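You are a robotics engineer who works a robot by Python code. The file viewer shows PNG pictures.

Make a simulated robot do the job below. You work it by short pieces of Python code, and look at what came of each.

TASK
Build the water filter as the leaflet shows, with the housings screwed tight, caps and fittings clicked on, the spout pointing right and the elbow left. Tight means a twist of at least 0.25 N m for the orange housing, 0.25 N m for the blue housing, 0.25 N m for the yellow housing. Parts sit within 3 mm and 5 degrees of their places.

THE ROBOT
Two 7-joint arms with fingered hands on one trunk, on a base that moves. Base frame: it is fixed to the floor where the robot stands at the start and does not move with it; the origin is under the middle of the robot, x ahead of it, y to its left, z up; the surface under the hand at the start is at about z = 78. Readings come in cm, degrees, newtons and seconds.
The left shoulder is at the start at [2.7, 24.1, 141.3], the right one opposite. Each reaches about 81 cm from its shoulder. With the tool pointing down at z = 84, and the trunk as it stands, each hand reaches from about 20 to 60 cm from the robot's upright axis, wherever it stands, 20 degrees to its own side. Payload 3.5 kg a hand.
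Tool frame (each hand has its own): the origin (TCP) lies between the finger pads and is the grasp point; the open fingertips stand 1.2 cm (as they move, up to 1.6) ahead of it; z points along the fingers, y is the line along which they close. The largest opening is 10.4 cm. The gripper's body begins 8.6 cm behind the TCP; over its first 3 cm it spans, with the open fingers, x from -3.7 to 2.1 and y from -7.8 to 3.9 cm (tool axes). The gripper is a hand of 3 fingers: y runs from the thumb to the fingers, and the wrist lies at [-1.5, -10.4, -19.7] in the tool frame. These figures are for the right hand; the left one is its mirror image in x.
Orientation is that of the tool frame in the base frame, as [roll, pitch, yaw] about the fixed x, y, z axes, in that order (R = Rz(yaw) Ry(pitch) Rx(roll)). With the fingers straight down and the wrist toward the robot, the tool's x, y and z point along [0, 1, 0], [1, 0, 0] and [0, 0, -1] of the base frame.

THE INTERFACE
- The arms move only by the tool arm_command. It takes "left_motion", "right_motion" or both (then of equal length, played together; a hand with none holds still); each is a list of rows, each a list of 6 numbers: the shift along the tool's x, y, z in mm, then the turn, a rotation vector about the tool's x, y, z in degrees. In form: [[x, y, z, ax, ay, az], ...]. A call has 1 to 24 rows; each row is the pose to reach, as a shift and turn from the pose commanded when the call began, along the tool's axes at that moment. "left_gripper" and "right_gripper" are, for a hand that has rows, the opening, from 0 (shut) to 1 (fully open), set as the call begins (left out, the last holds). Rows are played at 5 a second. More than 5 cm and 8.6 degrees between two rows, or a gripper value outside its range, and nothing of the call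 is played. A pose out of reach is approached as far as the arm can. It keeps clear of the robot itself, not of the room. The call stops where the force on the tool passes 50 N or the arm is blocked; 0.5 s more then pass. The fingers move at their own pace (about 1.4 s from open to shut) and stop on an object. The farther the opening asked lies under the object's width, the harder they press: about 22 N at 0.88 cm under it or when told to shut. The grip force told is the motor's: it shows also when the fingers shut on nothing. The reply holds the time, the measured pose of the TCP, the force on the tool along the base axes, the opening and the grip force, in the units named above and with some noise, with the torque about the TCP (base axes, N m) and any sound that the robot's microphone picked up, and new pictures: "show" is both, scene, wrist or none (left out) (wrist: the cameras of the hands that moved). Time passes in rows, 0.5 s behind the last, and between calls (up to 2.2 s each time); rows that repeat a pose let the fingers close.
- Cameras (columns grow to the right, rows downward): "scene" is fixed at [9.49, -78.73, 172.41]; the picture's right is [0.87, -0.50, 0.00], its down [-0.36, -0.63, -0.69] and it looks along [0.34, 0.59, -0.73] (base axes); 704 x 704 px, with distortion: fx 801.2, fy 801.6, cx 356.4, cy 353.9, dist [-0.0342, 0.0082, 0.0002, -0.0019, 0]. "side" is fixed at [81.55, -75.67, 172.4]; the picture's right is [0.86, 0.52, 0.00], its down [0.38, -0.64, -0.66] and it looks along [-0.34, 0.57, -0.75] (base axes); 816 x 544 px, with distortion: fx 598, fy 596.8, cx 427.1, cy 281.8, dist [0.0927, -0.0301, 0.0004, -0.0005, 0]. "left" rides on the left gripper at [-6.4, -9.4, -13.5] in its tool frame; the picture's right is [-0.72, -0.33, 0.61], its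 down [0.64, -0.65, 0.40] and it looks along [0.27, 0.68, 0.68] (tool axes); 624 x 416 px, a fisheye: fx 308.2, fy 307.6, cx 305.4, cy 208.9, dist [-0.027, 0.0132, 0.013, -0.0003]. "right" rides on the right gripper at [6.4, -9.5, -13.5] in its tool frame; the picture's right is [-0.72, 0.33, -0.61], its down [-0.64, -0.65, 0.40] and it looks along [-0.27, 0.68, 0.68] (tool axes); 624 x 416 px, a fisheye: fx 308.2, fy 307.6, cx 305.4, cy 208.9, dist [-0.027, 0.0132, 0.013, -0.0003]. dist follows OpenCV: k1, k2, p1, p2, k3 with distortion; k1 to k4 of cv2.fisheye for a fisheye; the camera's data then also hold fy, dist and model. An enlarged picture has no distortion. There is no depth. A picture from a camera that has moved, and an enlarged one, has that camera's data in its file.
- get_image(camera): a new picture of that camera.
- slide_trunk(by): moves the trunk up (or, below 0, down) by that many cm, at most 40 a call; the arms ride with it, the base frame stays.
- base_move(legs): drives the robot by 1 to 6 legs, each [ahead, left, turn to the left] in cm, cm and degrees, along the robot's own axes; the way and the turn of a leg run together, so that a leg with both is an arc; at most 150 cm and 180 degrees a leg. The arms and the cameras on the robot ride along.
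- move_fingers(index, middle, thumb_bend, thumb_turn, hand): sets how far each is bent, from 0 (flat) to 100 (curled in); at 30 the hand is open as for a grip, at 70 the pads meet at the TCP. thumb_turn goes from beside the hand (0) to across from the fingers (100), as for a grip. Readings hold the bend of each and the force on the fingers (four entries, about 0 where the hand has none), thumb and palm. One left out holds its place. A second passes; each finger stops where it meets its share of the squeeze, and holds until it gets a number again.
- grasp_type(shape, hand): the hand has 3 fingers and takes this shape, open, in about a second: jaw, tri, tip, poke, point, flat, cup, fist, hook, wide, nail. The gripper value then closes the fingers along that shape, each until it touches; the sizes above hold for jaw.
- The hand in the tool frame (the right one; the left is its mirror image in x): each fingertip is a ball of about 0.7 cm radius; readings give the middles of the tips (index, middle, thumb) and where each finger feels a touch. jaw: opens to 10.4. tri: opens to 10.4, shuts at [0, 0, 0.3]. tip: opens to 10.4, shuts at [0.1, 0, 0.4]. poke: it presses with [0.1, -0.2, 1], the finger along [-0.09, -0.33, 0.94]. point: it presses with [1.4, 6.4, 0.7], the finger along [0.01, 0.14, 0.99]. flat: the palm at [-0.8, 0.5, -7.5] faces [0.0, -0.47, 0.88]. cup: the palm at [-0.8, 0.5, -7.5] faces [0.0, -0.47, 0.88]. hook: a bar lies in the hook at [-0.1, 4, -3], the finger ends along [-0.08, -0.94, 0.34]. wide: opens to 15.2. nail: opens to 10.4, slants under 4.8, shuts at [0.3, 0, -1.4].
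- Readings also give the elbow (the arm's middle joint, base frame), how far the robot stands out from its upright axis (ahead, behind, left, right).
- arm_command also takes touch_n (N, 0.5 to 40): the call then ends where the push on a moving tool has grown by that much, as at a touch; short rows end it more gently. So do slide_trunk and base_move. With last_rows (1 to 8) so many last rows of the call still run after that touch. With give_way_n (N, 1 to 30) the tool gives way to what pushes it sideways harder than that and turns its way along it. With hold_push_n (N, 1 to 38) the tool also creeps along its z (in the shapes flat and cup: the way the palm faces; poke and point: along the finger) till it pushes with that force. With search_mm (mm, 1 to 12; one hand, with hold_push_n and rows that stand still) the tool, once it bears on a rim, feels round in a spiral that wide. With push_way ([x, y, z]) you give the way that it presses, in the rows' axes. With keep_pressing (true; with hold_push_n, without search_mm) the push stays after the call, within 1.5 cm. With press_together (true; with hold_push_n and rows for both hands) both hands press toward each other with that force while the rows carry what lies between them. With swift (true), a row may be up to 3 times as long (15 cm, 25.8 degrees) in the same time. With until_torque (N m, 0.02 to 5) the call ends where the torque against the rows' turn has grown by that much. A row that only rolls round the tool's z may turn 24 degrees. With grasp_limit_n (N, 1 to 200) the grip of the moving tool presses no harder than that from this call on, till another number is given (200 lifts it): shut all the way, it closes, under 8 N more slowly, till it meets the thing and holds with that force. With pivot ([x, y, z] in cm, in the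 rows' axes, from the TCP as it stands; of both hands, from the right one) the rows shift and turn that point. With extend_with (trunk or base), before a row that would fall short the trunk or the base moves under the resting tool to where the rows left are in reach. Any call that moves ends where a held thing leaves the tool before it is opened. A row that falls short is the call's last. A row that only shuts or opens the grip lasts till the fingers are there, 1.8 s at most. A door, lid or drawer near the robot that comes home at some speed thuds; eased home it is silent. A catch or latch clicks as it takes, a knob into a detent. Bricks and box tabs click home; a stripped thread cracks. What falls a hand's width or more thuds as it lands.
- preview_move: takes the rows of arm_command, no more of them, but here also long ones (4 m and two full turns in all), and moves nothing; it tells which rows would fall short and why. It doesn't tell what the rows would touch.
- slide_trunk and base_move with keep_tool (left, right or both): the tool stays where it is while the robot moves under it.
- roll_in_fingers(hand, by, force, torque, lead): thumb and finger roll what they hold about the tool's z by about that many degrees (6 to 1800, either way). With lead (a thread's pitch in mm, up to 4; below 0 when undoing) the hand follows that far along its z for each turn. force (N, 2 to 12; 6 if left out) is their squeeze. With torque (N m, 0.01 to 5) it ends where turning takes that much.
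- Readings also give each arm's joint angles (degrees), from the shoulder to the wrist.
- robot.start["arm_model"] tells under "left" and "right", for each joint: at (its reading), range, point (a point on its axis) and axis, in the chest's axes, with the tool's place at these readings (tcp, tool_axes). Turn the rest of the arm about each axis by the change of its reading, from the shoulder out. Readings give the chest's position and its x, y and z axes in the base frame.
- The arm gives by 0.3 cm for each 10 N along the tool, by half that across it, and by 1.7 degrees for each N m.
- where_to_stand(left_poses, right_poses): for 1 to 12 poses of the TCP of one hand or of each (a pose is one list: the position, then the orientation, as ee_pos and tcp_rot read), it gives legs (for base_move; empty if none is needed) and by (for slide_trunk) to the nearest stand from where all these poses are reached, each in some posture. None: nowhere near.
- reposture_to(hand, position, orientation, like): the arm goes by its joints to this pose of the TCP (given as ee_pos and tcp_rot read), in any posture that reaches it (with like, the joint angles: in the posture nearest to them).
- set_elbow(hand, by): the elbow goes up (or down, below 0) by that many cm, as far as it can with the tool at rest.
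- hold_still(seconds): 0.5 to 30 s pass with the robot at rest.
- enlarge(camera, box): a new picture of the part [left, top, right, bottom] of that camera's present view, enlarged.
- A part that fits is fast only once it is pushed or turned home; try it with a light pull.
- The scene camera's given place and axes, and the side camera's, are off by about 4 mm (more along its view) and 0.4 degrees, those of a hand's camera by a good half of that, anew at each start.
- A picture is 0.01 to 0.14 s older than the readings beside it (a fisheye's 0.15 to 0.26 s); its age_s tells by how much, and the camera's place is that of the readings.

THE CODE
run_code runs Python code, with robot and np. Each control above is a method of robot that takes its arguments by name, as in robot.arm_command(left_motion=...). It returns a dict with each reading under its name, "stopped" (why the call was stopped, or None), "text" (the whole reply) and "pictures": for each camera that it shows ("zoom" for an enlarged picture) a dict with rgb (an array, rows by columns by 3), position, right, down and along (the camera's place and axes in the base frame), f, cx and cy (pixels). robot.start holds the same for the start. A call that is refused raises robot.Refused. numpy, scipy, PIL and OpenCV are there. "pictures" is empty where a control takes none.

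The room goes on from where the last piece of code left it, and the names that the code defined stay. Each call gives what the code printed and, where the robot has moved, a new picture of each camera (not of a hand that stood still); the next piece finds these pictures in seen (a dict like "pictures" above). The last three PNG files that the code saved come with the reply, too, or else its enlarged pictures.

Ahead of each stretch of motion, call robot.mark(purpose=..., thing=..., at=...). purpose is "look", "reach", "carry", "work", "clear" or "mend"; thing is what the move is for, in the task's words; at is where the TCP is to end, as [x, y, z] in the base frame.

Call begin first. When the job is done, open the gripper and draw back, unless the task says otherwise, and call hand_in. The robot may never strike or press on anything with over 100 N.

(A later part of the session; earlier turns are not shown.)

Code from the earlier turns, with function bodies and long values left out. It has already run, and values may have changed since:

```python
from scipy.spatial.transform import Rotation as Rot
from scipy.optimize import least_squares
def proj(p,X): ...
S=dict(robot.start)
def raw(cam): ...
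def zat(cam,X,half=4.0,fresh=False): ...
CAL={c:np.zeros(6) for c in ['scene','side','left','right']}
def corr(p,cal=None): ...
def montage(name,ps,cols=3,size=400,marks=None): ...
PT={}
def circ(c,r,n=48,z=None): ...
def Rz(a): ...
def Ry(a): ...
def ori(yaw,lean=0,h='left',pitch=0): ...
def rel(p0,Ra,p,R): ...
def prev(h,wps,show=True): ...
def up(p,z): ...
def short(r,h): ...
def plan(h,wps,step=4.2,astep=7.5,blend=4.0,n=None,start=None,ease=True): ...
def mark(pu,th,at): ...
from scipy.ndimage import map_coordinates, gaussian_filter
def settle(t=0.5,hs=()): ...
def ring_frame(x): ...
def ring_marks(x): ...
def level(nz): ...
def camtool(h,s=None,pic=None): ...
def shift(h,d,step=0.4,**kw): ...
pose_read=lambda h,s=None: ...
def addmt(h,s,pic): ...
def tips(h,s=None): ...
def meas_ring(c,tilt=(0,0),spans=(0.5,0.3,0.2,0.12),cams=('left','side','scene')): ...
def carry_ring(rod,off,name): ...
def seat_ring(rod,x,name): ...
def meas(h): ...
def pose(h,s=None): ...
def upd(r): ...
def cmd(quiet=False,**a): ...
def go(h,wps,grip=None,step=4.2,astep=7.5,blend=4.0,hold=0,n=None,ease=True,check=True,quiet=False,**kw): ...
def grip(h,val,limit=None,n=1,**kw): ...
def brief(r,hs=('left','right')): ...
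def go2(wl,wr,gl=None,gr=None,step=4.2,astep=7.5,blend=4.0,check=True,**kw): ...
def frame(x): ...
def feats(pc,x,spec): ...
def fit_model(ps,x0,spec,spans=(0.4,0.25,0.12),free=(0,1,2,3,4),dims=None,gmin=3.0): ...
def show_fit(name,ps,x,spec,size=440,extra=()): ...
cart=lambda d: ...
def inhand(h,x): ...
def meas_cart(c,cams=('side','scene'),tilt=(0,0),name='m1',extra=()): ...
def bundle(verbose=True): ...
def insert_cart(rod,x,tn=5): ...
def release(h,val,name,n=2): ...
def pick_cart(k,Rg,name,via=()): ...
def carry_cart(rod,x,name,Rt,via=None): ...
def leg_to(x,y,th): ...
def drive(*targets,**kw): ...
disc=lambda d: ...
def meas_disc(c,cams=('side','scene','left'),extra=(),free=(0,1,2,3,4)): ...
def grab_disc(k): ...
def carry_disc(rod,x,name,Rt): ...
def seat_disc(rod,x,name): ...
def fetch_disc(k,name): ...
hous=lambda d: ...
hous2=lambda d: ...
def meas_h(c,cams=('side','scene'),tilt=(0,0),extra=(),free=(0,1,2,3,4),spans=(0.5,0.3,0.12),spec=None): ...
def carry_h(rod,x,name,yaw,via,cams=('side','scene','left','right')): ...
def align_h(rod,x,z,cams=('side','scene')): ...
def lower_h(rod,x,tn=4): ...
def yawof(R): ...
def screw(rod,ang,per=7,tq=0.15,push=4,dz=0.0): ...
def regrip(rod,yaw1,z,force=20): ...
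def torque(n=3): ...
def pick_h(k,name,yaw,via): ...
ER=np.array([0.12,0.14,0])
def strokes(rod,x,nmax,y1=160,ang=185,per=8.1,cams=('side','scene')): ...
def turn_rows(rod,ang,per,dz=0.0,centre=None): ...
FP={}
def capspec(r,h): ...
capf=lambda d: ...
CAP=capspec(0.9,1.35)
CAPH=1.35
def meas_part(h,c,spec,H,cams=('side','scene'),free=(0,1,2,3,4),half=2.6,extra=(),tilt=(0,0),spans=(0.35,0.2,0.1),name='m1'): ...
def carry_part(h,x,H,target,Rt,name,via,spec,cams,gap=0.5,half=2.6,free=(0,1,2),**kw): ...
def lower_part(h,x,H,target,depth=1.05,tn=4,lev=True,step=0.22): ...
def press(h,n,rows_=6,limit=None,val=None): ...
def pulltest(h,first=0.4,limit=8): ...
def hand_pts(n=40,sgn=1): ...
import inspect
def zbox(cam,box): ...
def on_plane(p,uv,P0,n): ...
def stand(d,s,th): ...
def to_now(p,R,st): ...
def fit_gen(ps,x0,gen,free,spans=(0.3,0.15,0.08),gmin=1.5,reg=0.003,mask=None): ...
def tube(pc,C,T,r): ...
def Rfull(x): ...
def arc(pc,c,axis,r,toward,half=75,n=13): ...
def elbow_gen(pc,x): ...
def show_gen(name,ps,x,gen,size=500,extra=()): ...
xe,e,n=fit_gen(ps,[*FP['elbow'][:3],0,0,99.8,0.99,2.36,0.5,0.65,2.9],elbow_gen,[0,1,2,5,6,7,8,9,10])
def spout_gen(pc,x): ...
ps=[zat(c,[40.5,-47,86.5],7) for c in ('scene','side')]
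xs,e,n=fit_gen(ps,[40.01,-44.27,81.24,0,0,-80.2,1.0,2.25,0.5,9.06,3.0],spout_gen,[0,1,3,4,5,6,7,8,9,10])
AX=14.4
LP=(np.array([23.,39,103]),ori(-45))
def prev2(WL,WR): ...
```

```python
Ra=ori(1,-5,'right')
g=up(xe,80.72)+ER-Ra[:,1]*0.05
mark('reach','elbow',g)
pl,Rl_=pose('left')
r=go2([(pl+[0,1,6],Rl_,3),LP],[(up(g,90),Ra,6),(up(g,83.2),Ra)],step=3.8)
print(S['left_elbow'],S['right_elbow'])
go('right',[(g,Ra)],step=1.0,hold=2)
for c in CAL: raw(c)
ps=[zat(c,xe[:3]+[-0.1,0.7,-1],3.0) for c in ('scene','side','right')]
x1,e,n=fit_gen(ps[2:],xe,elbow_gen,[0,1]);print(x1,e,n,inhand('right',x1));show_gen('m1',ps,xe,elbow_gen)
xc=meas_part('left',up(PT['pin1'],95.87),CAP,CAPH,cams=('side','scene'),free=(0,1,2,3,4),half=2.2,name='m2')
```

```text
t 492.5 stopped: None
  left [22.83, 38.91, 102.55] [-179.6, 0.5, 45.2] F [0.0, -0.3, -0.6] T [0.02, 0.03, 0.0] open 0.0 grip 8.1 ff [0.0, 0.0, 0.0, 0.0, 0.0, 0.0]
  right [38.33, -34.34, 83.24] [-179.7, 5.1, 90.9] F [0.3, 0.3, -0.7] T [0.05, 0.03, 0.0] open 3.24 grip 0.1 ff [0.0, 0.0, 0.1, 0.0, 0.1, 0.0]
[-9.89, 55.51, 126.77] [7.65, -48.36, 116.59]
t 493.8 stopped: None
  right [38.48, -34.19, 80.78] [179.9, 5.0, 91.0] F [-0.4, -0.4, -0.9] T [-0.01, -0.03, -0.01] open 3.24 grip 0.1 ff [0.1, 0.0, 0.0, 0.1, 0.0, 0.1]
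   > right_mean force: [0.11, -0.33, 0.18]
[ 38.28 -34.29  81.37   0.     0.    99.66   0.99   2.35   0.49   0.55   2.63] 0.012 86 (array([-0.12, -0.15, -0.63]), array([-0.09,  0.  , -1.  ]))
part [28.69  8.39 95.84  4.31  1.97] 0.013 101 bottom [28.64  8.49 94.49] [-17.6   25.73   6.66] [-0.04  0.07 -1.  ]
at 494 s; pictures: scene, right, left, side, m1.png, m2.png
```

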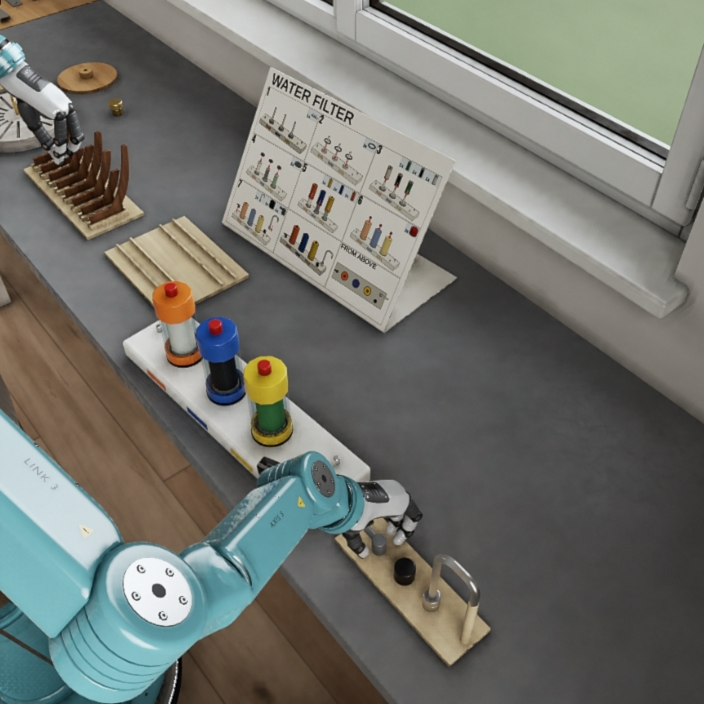

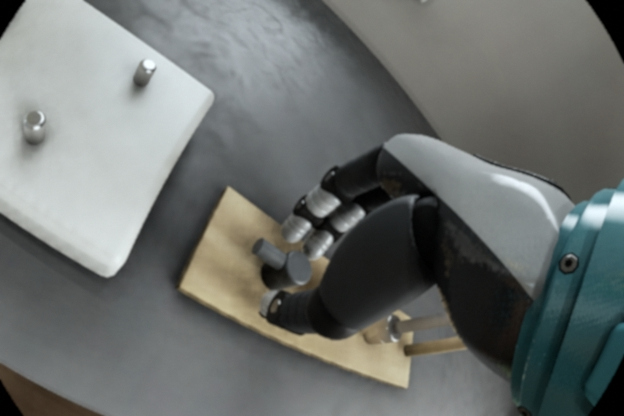

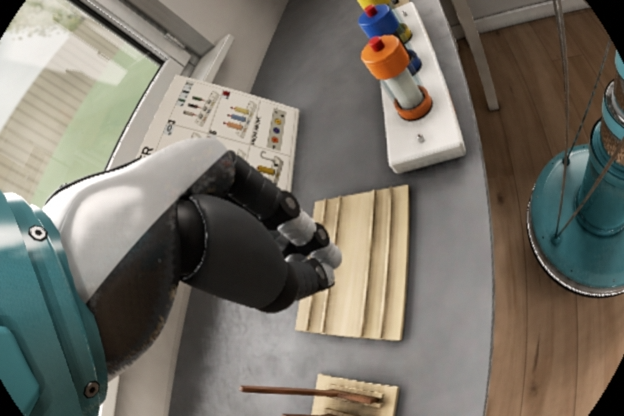

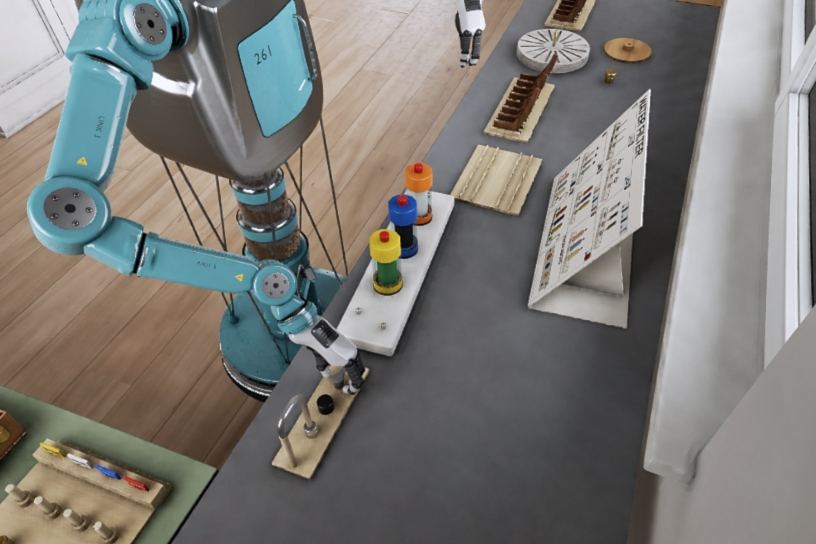

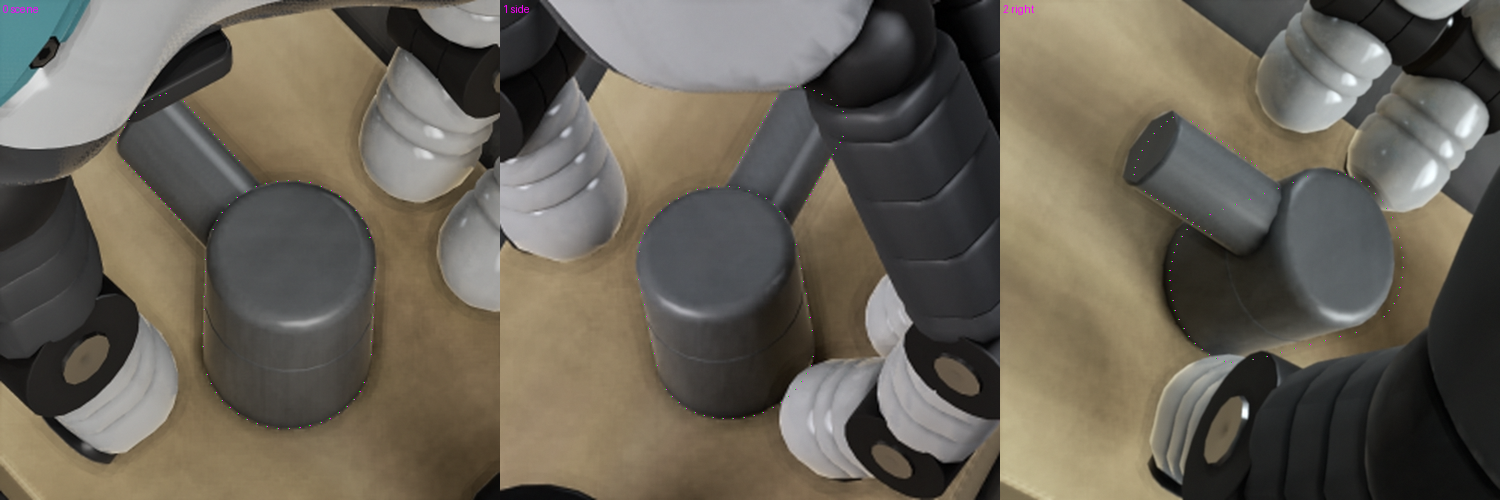

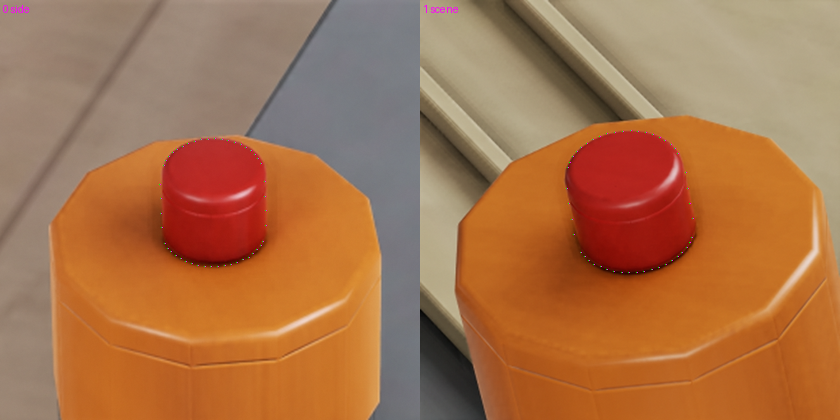

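```python
for k in ('pin1','pin2','pin3'):
    ps=[zat(c,up(PT[k],95.0),2.2) for c in ('side','scene')]
    print(k,fit_model(ps,[*up(PT[k],95.87),0,0],CAP,spans=(0.2,0.1,0.06),gmin=1.5),fit_model(ps,[*up(PT[k],95.87),0,0],CAP,spans=(0.2,0.1,0.06),gmin=1.5,free=(0,1,2)))
grip('right',0.0,12)
print(S['right_fingertips'])
for c in CAL: raw(c)
ps=[zat(c,xe[:3]+[-0.1,0.7,-1],3.0) for c in ('scene','side','right')]
x1,e,n=fit_gen(ps[:2],xe,elbow_gen,[0,1,2,5]);print(x1,e,n,inhand('right',x1));show_gen('m1',ps,x1,elbow_gen)
print(fit_gen(ps[2:],x1,elbow_gen,[0,1,5]))
```

```text
pin1 (array([28.69,  8.38, 95.84,  4.62,  2.01]), 0.01, 101) (array([28.67,  8.44, 95.84,  0.  ,  0.  ]), 0.014, 98)
pin2 (array([31.3 , -1.73, 95.87,  0.55,  0.28]), 0.006, 101) (array([31.3 , -1.73, 95.87,  0.  ,  0.  ]), 0.005, 99)
pin3 (array([ 33.91, -11.91,  95.84,   0.91,  -0.25]), 0.016, 101) (array([ 33.91, -11.9 ,  95.84,   0.  ,   0.  ]), 0.015, 99)
t 495.2 stopped: None
  right [38.47, -34.22, 80.79] [179.9, 5.1, 91.0] F [0.5, 0.1, -0.3] T [0.01, -0.02, 0.0] open 1.31 grip 8.0 ff [3.0, 4.4, 0.0, 0.1, 7.0, 0.0]
   > right_mean force: [0.03, 0.26, 0.12]
   > right_touch: [[0.61, 0.7, 0.52], [-0.63, 0.8, 0.51], [-0.01, -0.99, 0.3]]
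[[0.94, 1.16, 0.41], [-0.97, 1.15, 0.39], [0.02, -1.55, 0.19]]
[ 38.27 -34.43  81.39   0.     0.    98.25   0.99   2.35   0.49   0.55   2.63] 0.012 170 (array([-0.26, -0.17, -0.63]), array([-0.09,  0.  , -1.  ]))
(array([ 38.15, -34.28,  81.39,   0.  ,   0.  , 100.14,   0.99,   2.35,   0.49,   0.55,   2.63]), 0.015, 80)
at 495 s; pictures: scene, right, side, m1.png
```

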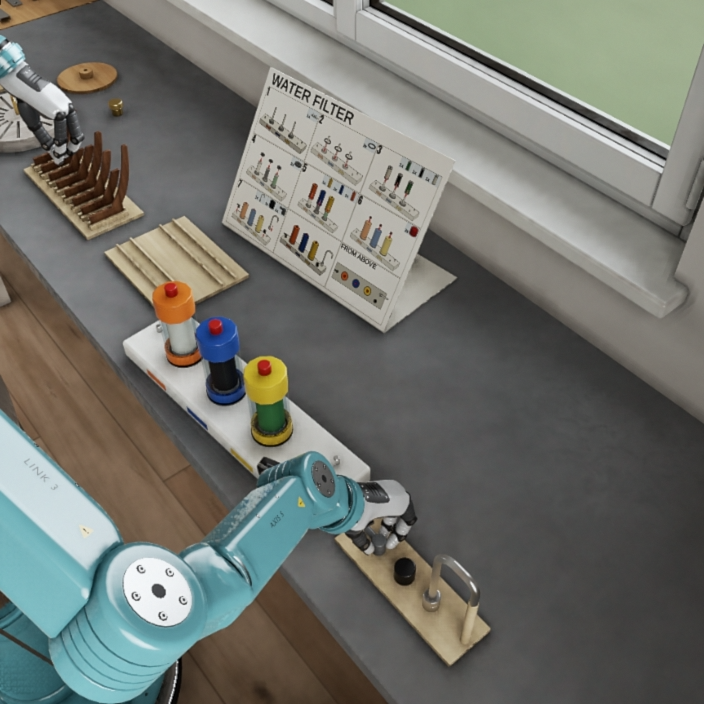

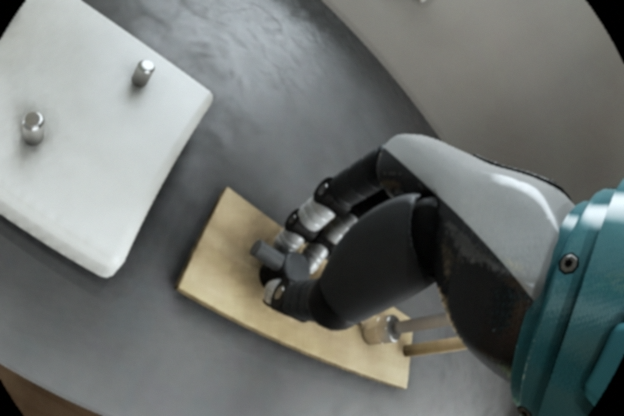

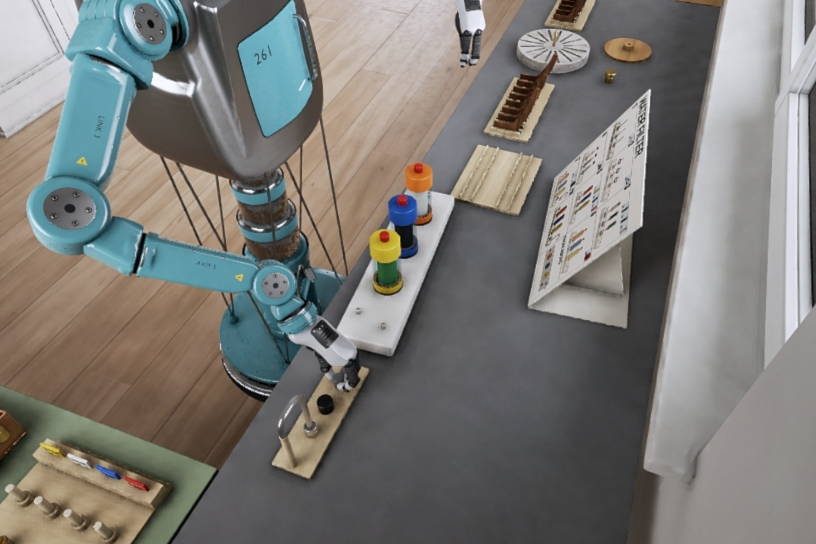

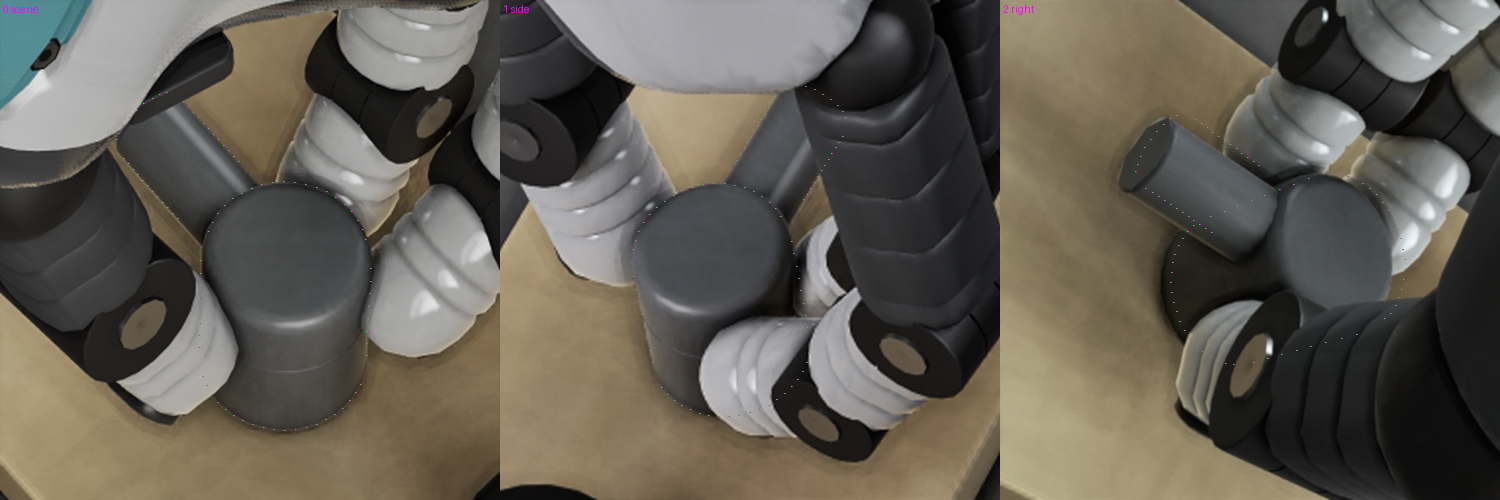

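```python
XE=x1.copy()
ps=[zat(c,up(PT[k],95.2),1.3) for k in ('pin1','pin2') for c in ('side','scene','left')]
montage('m1',ps,3,520)
mk={}
for i,p in enumerate(ps):
    k=('pin1','pin2')[i//3];mk[i]=[feats(corr(p),np.array([*up(PT[k],95.85),0,0]),CAP)[0]]
montage('m2',ps,3,520,mk)
```

```text
at 495 s; pictures: m1.png, m2.png
```

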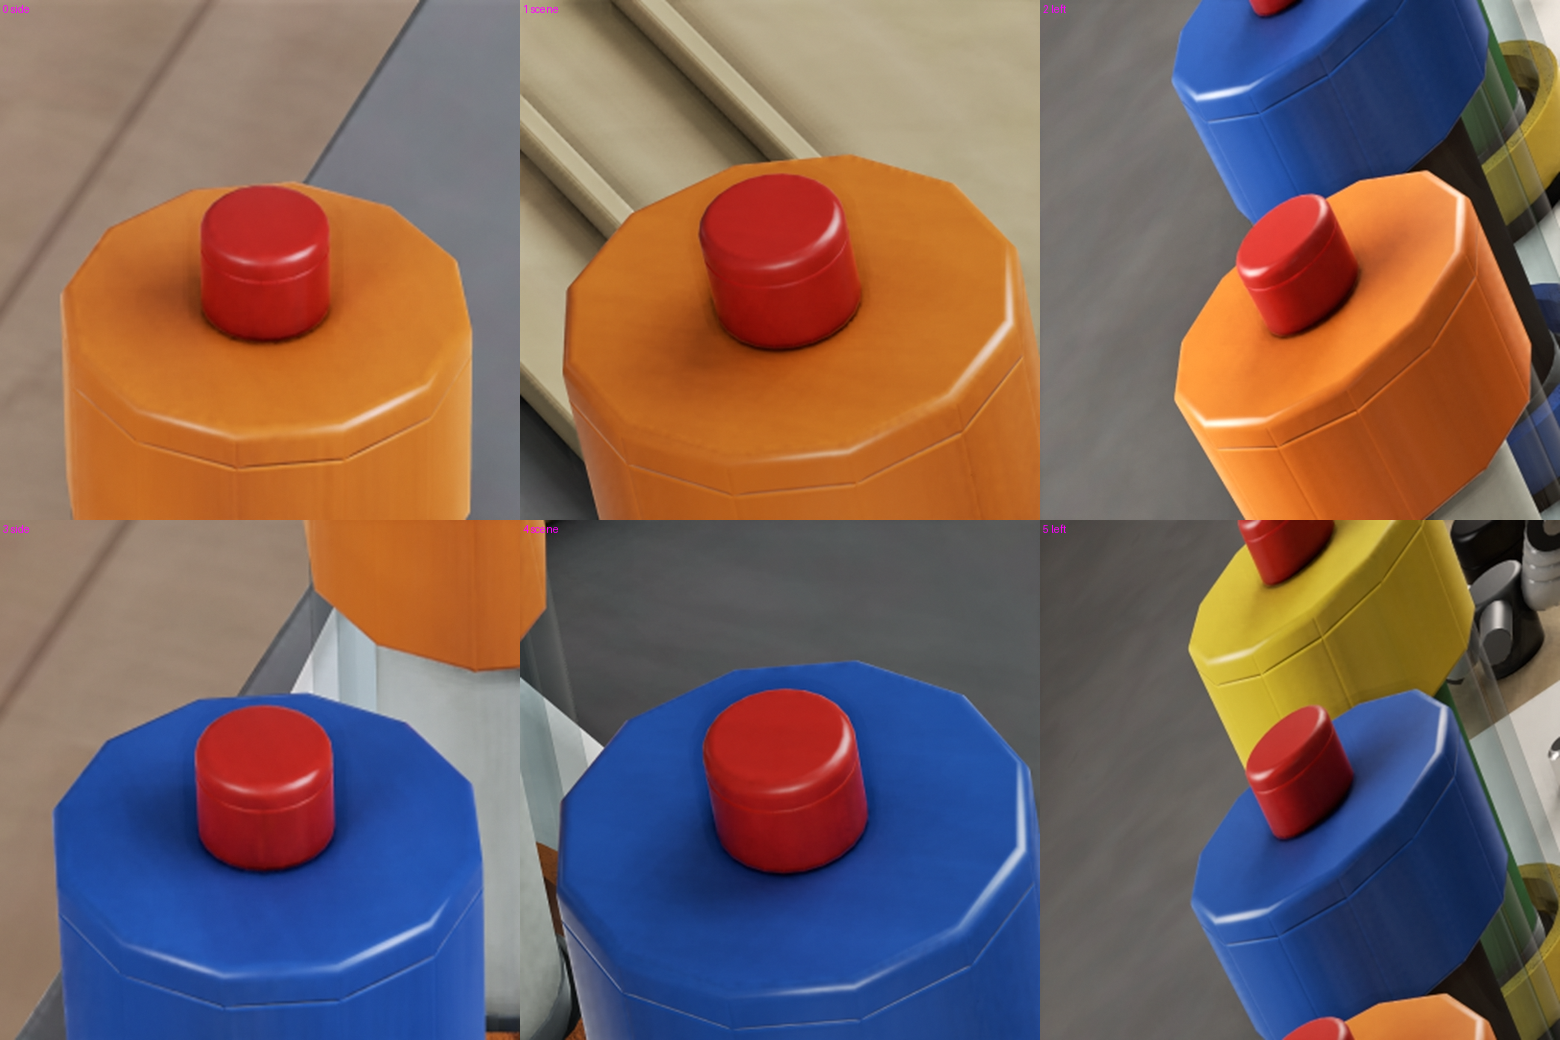

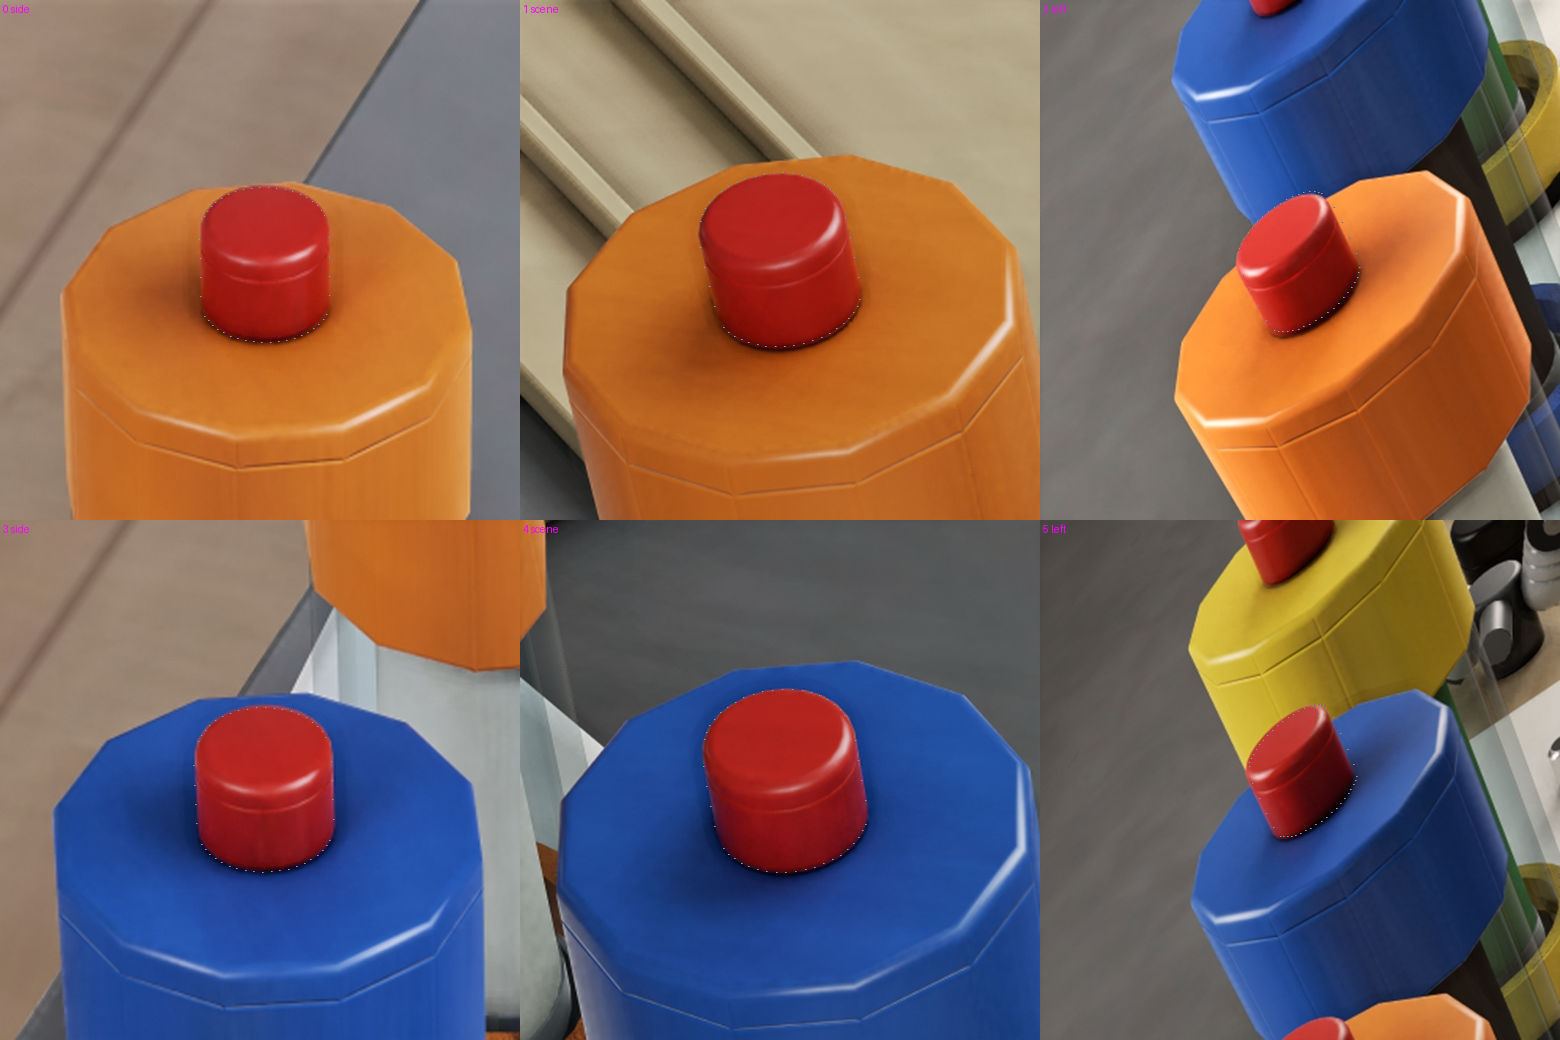

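```python
XE[5]=99.3
sL=np.array([26.95,15.3,82.93])
def hold_of(h,x):
    p,R=pose(h);return R.T@(x[:3]-p),R.T@Rfull(x)
def x_of(h,hold,dims,pR=None):
    p,R=pR or pose(h);Rp_=R@hold[1];u=Rp_[:,2];ax_=np.cross([0,0,1.],u);s=np.linalg.norm(ax_)
    rv=ax_/max(s,1e-9)*np.degrees(np.arcsin(s));F=Rot.from_rotvec(rv,degrees=True).as_matrix();d=F.T@Rp_[:,0]
    return np.array([*(p+R@hold[0]),rv[0],rv[1],np.degrees(np.arctan2(d[1],d[0])),*dims])
def tcp_place(hold,H,bottom,yaw):
    Rt=Rz(yaw)@hold[1].T;return bottom+[0,0,H]-Rt@hold[0],Rt
HE=hold_of('right',XE)
t,Rt=tcp_place(HE,2.35,sL+[0,0,0.5],90+AX);p,R=pose('right')
mark('carry','elbow',t-[0,0,1.65])
W=[(p+[0,0,5],R,3),(np.array([36.5,-23,101.]),R,7),(np.array([28.6,11,101.5]),Rt,4),(up(t,97)+[-0.4,2.6,0],Rt,3),(up(t,88.5)+[-0.1,0.6,0],Rt,2),(t,Rt)]
P=plan('right',W,4.2,7.5,4);print(len(P));print(np.array([q[0] for q in P]))
go('right',W,hold=2)
print(S['right_elbow'],S['right_fingertips'])
xp=x_of('right',HE,XE[6:]);print(xp)
for c in CAL: raw(c)
ps=[zat(c,sL+[0,0.4,1.0],3.2) for c in ('left','right','scene')]
show_gen('m1',ps,xp,elbow_gen,extra=[circ(sL,0.45,z=81.8)])
```

```text
20
[[ 38.44 -34.22  83.23]
 [ 38.25 -33.09  87.17]
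 [ 37.83 -30.7   90.53]
 [ 37.41 -28.25  93.86]
 [ 36.95 -25.69  97.09]
 [ 36.31 -22.44  99.56]
 [ 35.47 -18.6  100.87]
 [ 34.54 -14.57 101.12]
 [ 33.6  -10.53 101.18]
 [ 32.66  -6.48 101.24]
 [ 31.72  -2.44 101.3 ]
 [ 30.78   1.61 101.36]
 [ 29.84   5.65 101.42]
 [ 28.89   9.68 101.23]
 [ 27.94  13.48  99.9 ]
 [ 27.05  16.78  97.58]
 [ 26.82  17.33  93.65]
 [ 26.96  16.39  89.61]
 [ 27.06  15.78  86.56]
 [ 27.1   15.52  85.13]]
t 499.7 stopped: None
  right [26.98, 15.43, 85.14] [180.0, 5.0, 96.3] F [0.2, 0.5, 0.0] T [0.01, 0.0, -0.01] open 1.19 grip 11.8 ff [5.8, 6.5, 0.0, 0.0, 10.7, 0.0]
   > right_mean force: [0.14, -0.05, -0.51]
   > right_touch: [[0.75, 0.67, 0.42], [-0.57, 0.89, 0.56], [0.12, -1.01, 0.26]]
[18.86, -13.02, 108.94] [[0.91, 1.11, 0.39], [-0.77, 1.08, 0.38], [0.11, -1.5, 0.25]]
[ 26.85  15.17  85.75   0.14   0.05 104.6    0.99   2.35   0.49   0.55   2.63]
at 500 s; pictures: scene, right, side, m1.png
```

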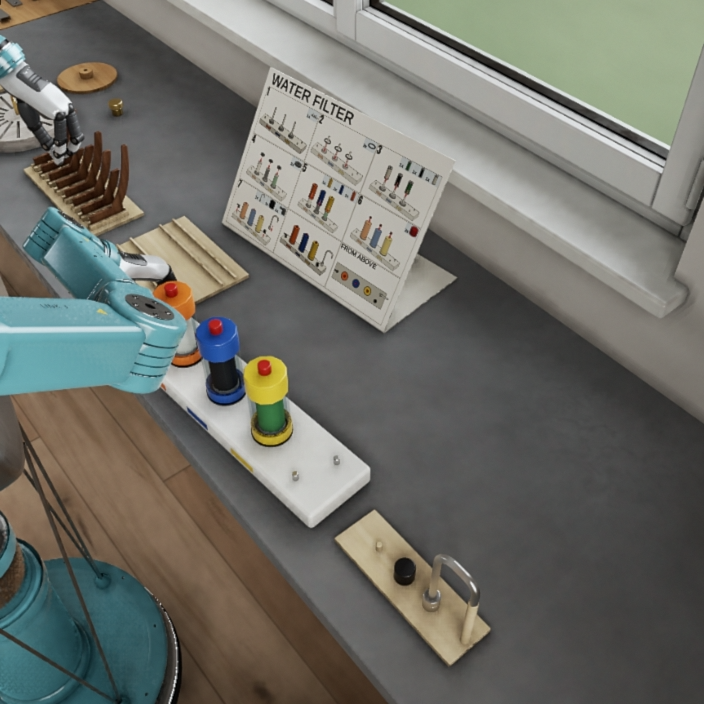

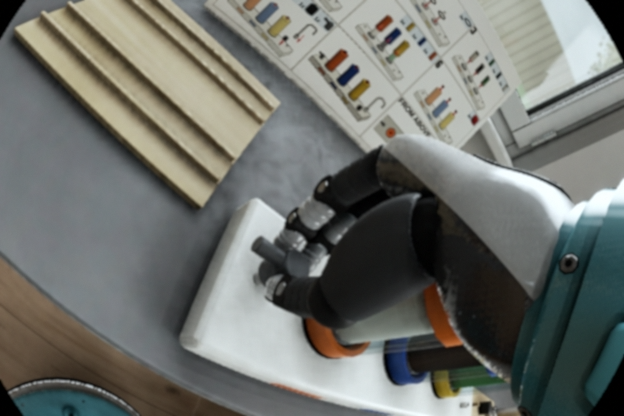

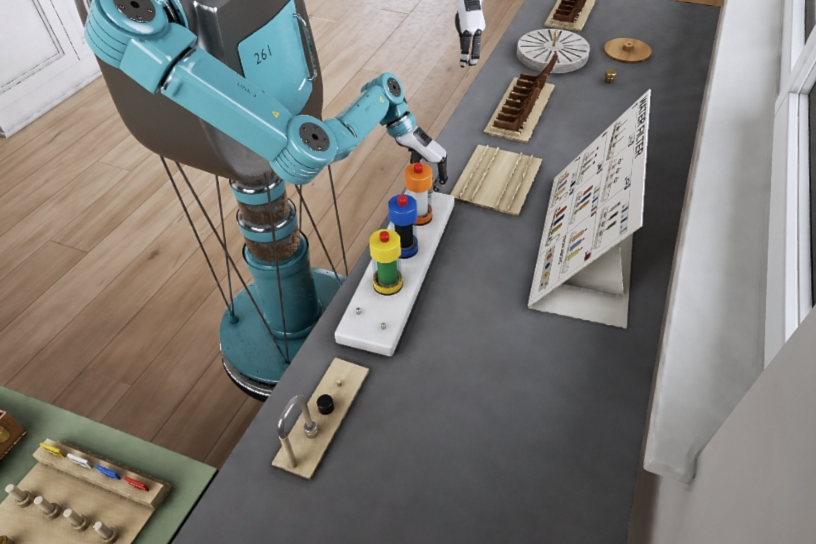

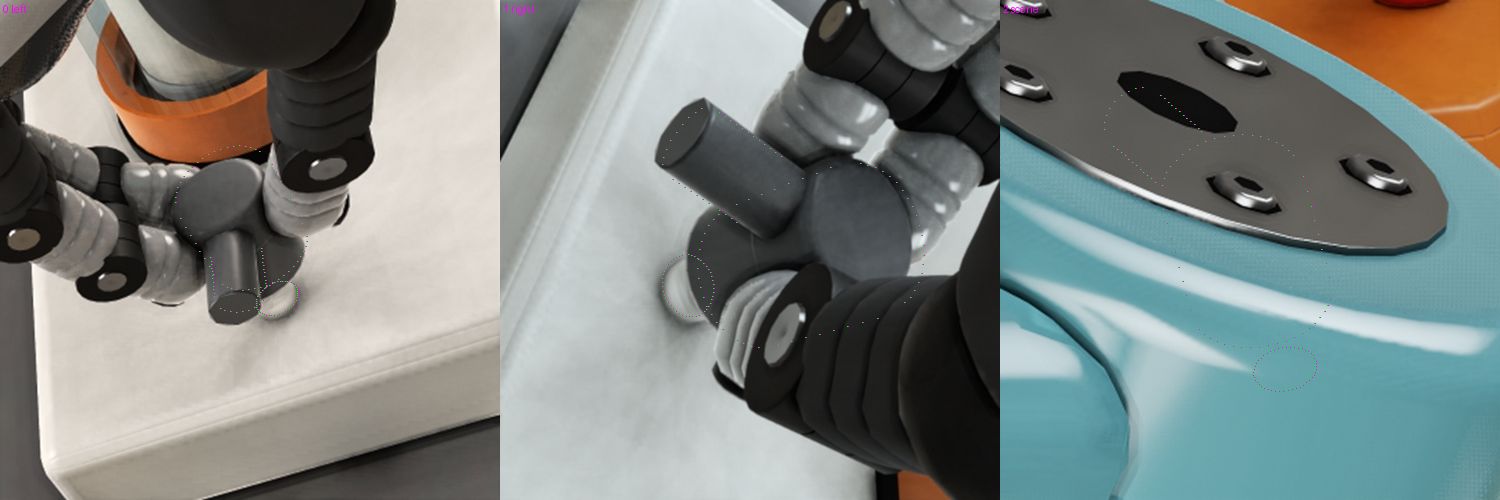

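```python
ps=[zat(c,sL+[0,0.5,1.0],2.4) for c in ('left','right')]
montage('m1',ps,2,760)
# stub height from the free stubs
STUB=lambda h:[('full',0.29,0),('far',0.44,-0.13),('side',0.45,-0.2,-0.95),('near',0.45,-h)]
pf=[zat(c,PT['stubF']-[0,0,0.5],1.6) for c in ('scene','side')]
print(fit_model(pf,FP['stubF'],lambda d:STUB(d[0]),spans=(0.15,0.08),free=(0,1,2),dims=[1.18],gmin=1.5))
x2=xp.copy();x2[:3]+=[0.08,0.2,-0.05]
x2,e,n=fit_gen(ps,x2,elbow_gen,[0,1,2,3,4,5],spans=(0.25,0.15,0.08));print(x2,e,n,'bottom',x2[:3]-frame(x2)[:,2]*2.35)
show_gen('m2',ps,x2,elbow_gen,size=760,extra=[circ(sL,0.45,z=81.75)])
```

```text
(array([ 39.23, -21.36,  82.96,   0.  ,   0.  ,   1.19]), 0.017, 171)
[ 27.03  15.24  85.48   0.36   2.08 103.94   0.99   2.35   0.49   0.55   2.63] 0.011 172 bottom [26.94 15.26 83.13]
at 500 s; pictures: m1.png, m2.png
```

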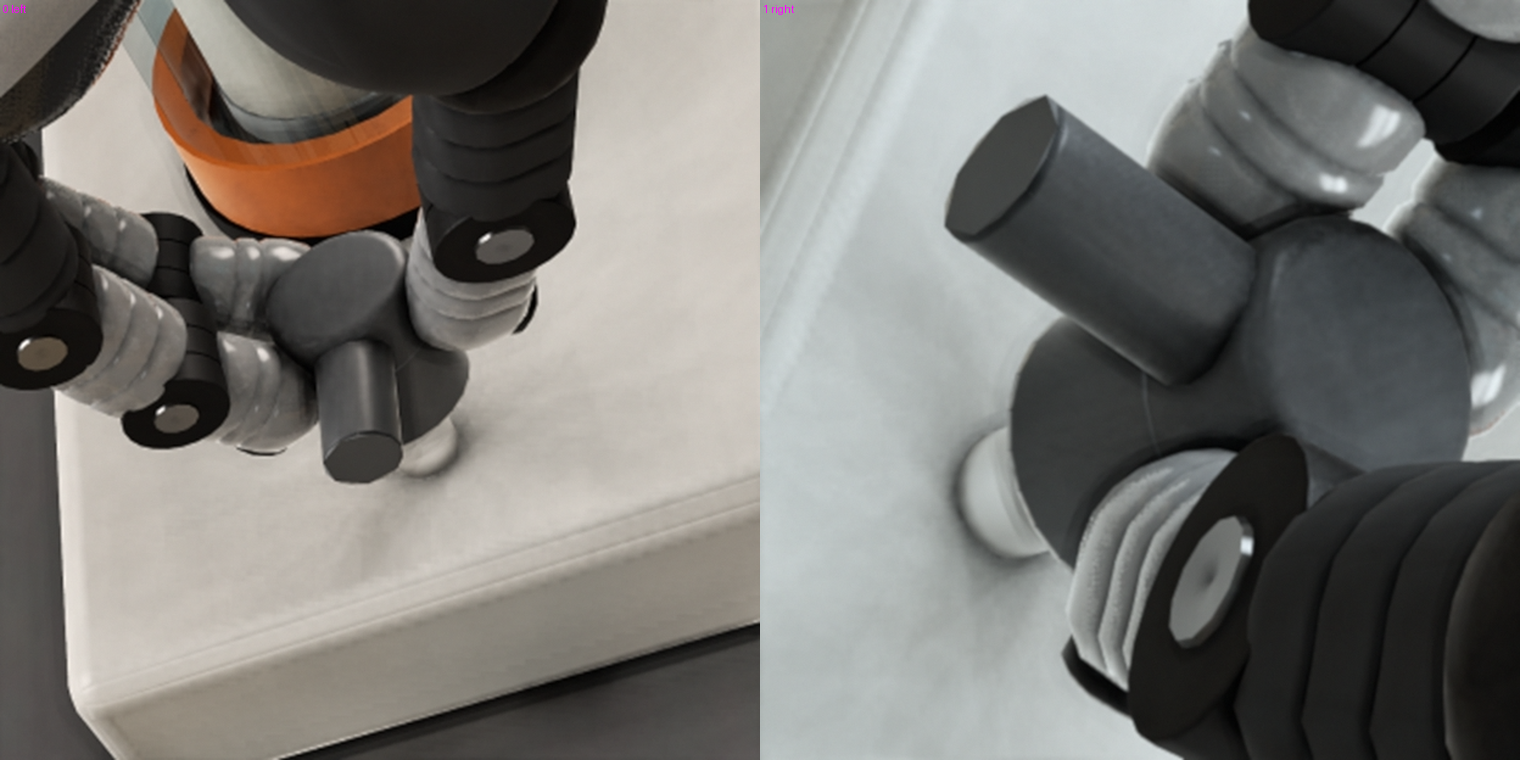

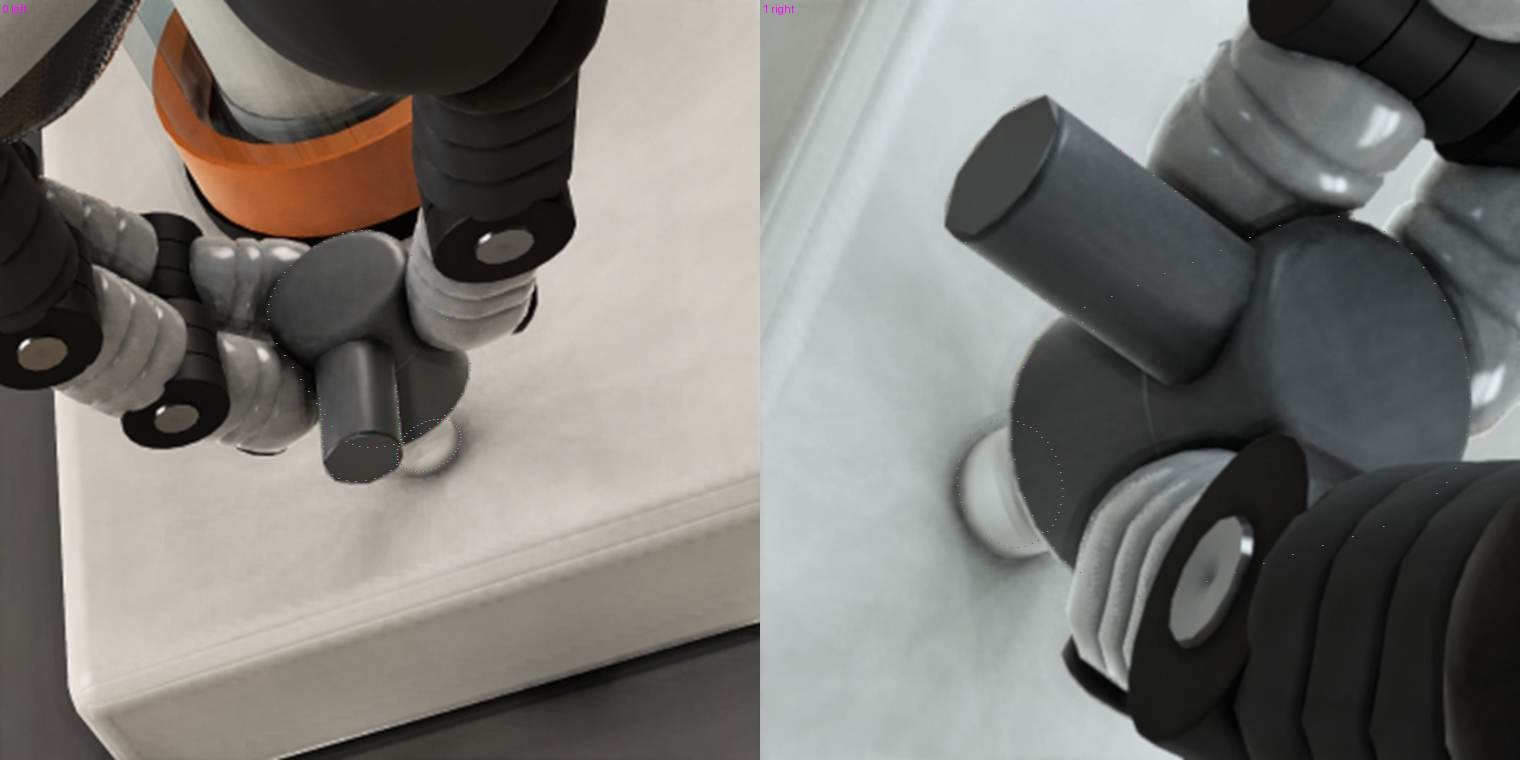

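```python
def tie(p,x0,gen,spans=(0.15,0.08),mask=None):
    x,e,n=fit_gen([p],x0,gen,[0,1],spans=spans,mask=mask);q=dict(p);q['position']=np.array(p['position'])-(x[:3]-np.array(x0[:3]));print('tie',x[:3]-np.array(x0[:3]),e,n);return q
foot=lambda pc,x:feats(pc,x,[('near',0.46,-1.18),('side',0.45,-0.75,-1.1)])
for rep in range(3):
    for c in CAL: raw(c)
    ps=[zat(c,sL+[0,0.5,1.0],2.4) for c in ('left','right')]
    qs=[tie(p,[*sL,0,0],foot) for p in ps]
    a,e,n=fit_gen(qs,x2,elbow_gen,[0,1,2,3,4,5],spans=(0.2,0.12,0.08));print(a[:6],e,'bottom',a[:3]-frame(a)[:,2]*2.35)
    b=x2.copy();b[:3]+=[-0.1,0.15,0.22]
    b,e,n=fit_gen(qs,b,elbow_gen,[0,1,3,4,5],spans=(0.2,0.12,0.08));print(b[:6],e,'bottom',b[:3]-frame(b)[:,2]*2.35)
show_gen('m2',qs,a,elbow_gen,size=760,extra=[circ(sL,0.45,z=81.75)])
print(pose('right')[0])
```

```text
tie [ 0.07 -0.03  0.  ] 0.007 27
tie [-0.   -0.07  0.  ] 0.006 26
[ 26.92  15.36  85.6    0.79   1.89 104.05] 0.01 bottom [26.85 15.39 83.25]
[ 26.85  15.43  85.7   -0.36   1.23 103.4 ] 0.013 bottom [26.8  15.42 83.35]
tie [ 0.07 -0.03  0.  ] 0.004 27
tie [-0.   -0.07  0.  ] 0.005 26
[ 26.92  15.36  85.6    0.78   1.79 103.98] 0.01 bottom [26.85 15.39 83.25]
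[ 26.85  15.44  85.7   -0.42   1.42 103.52] 0.013 bottom [26.8  15.42 83.35]
tie [ 0.07 -0.03  0.  ] 0.011 28
tie [-0.   -0.07  0.  ] 0.005 27
[ 26.92  15.36  85.6    0.77   1.77 103.98] 0.01 bottom [26.85 15.39 83.25]
[ 26.85  15.44  85.7   -0.35   1.21 103.47] 0.012 bottom [26.8  15.42 83.35]
[27.  15.4 85.1]
at 500 s; pictures: m2.png
```

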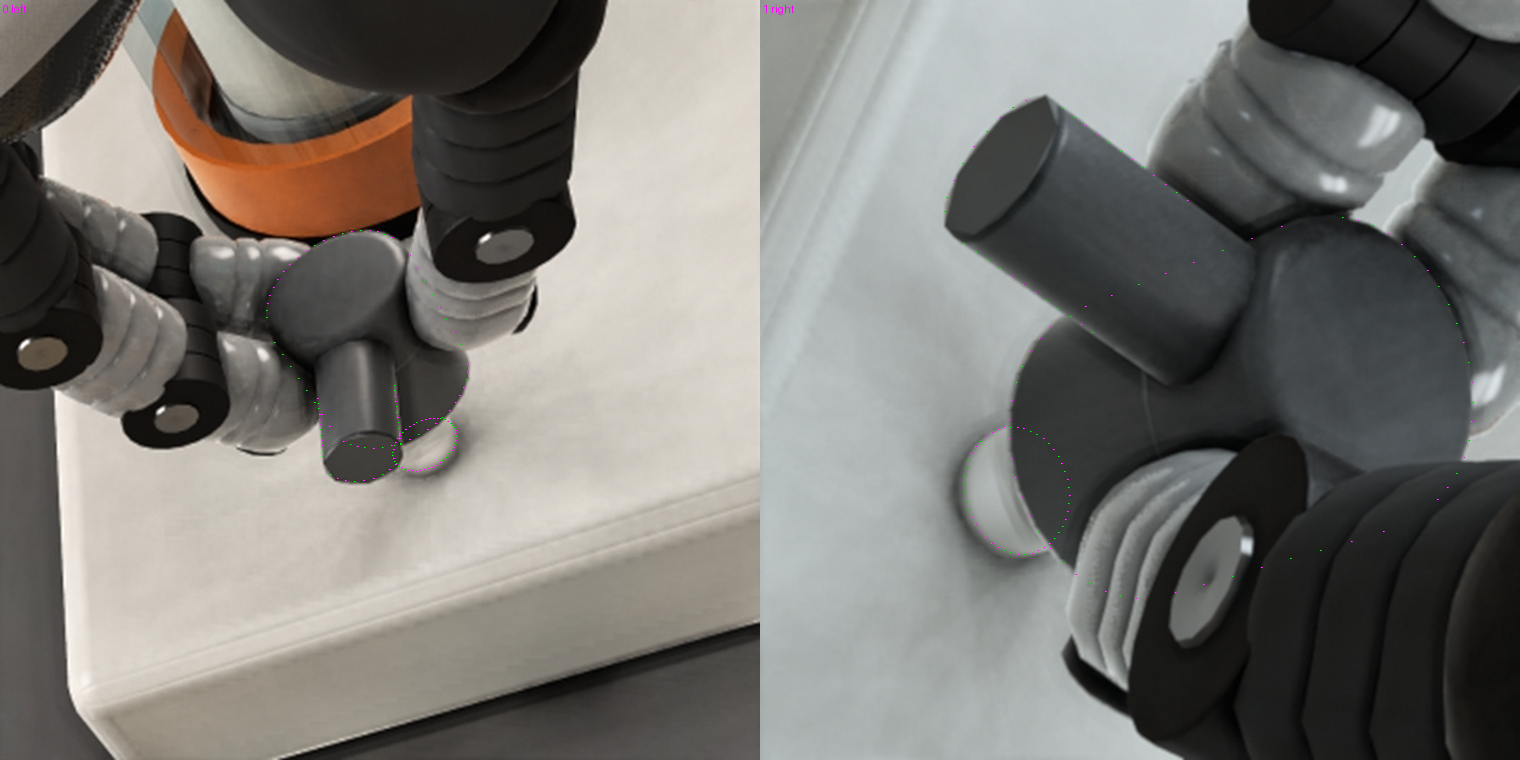

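```python
xa=np.array([26.90,15.38,85.63,0.4,1.6,103.8,*XE[6:]])
HE=hold_of('right',xa)
def lower2(h,hold,H,top,yaw,depth,tn=4,step=0.22):
    t1,Rt=tcp_place(hold,H,top+[0,0,0.15],yaw);t2,_=tcp_place(hold,H,top-[0,0,depth],yaw)
    go(h,[(t1,Rt,0.1),(t2,Rt)],step=step,astep=1.5,touch_n=tn,ease=False)
    x=x_of(h,hold,[]);b=x[:3]-frame(x)[:,2]*H;print('bottom',b,'depth',round(top[2]-b[2],2),x[3:]);return x
x=lower2('right',HE,2.35,sL,90+AX,1.2)
for c in CAL: raw(c)
ps=[zat(c,sL+[0,0.5,0.2],2.4) for c in ('left','right')]
a,e,n=fit_gen(ps,np.array([*x,*XE[6:]]),elbow_gen,[0,1,2,3,4,5],spans=(0.25,0.12,0.08));print(a[:6],e,'bottom',a[:3]-frame(a)[:,2]*2.35)
show_gen('m2',ps,a,elbow_gen,size=600)
```

```text
t 501.8 stopped: None
  right [26.95, 15.35, 83.66] [178.1, 5.6, 96.6] F [0.2, -0.1, 0.5] T [0.03, -0.04, 0.04] open 1.19 grip 12.2 ff [5.8, 6.7, 0.0, 0.0, 10.9, 0.1]
   > right_touch: [[0.7, 0.73, 0.43], [-0.59, 0.77, 0.38], [0.01, -0.93, 0.24]]
bottom [26.93 15.35 81.79] depth 1.14 [ -0.03  -0.27 104.25]
[ 27.02  15.39  84.21  -0.01   1.54 105.14] 0.008 bottom [26.96 15.39 81.87]
at 502 s; pictures: scene, right, side, m2.png
```

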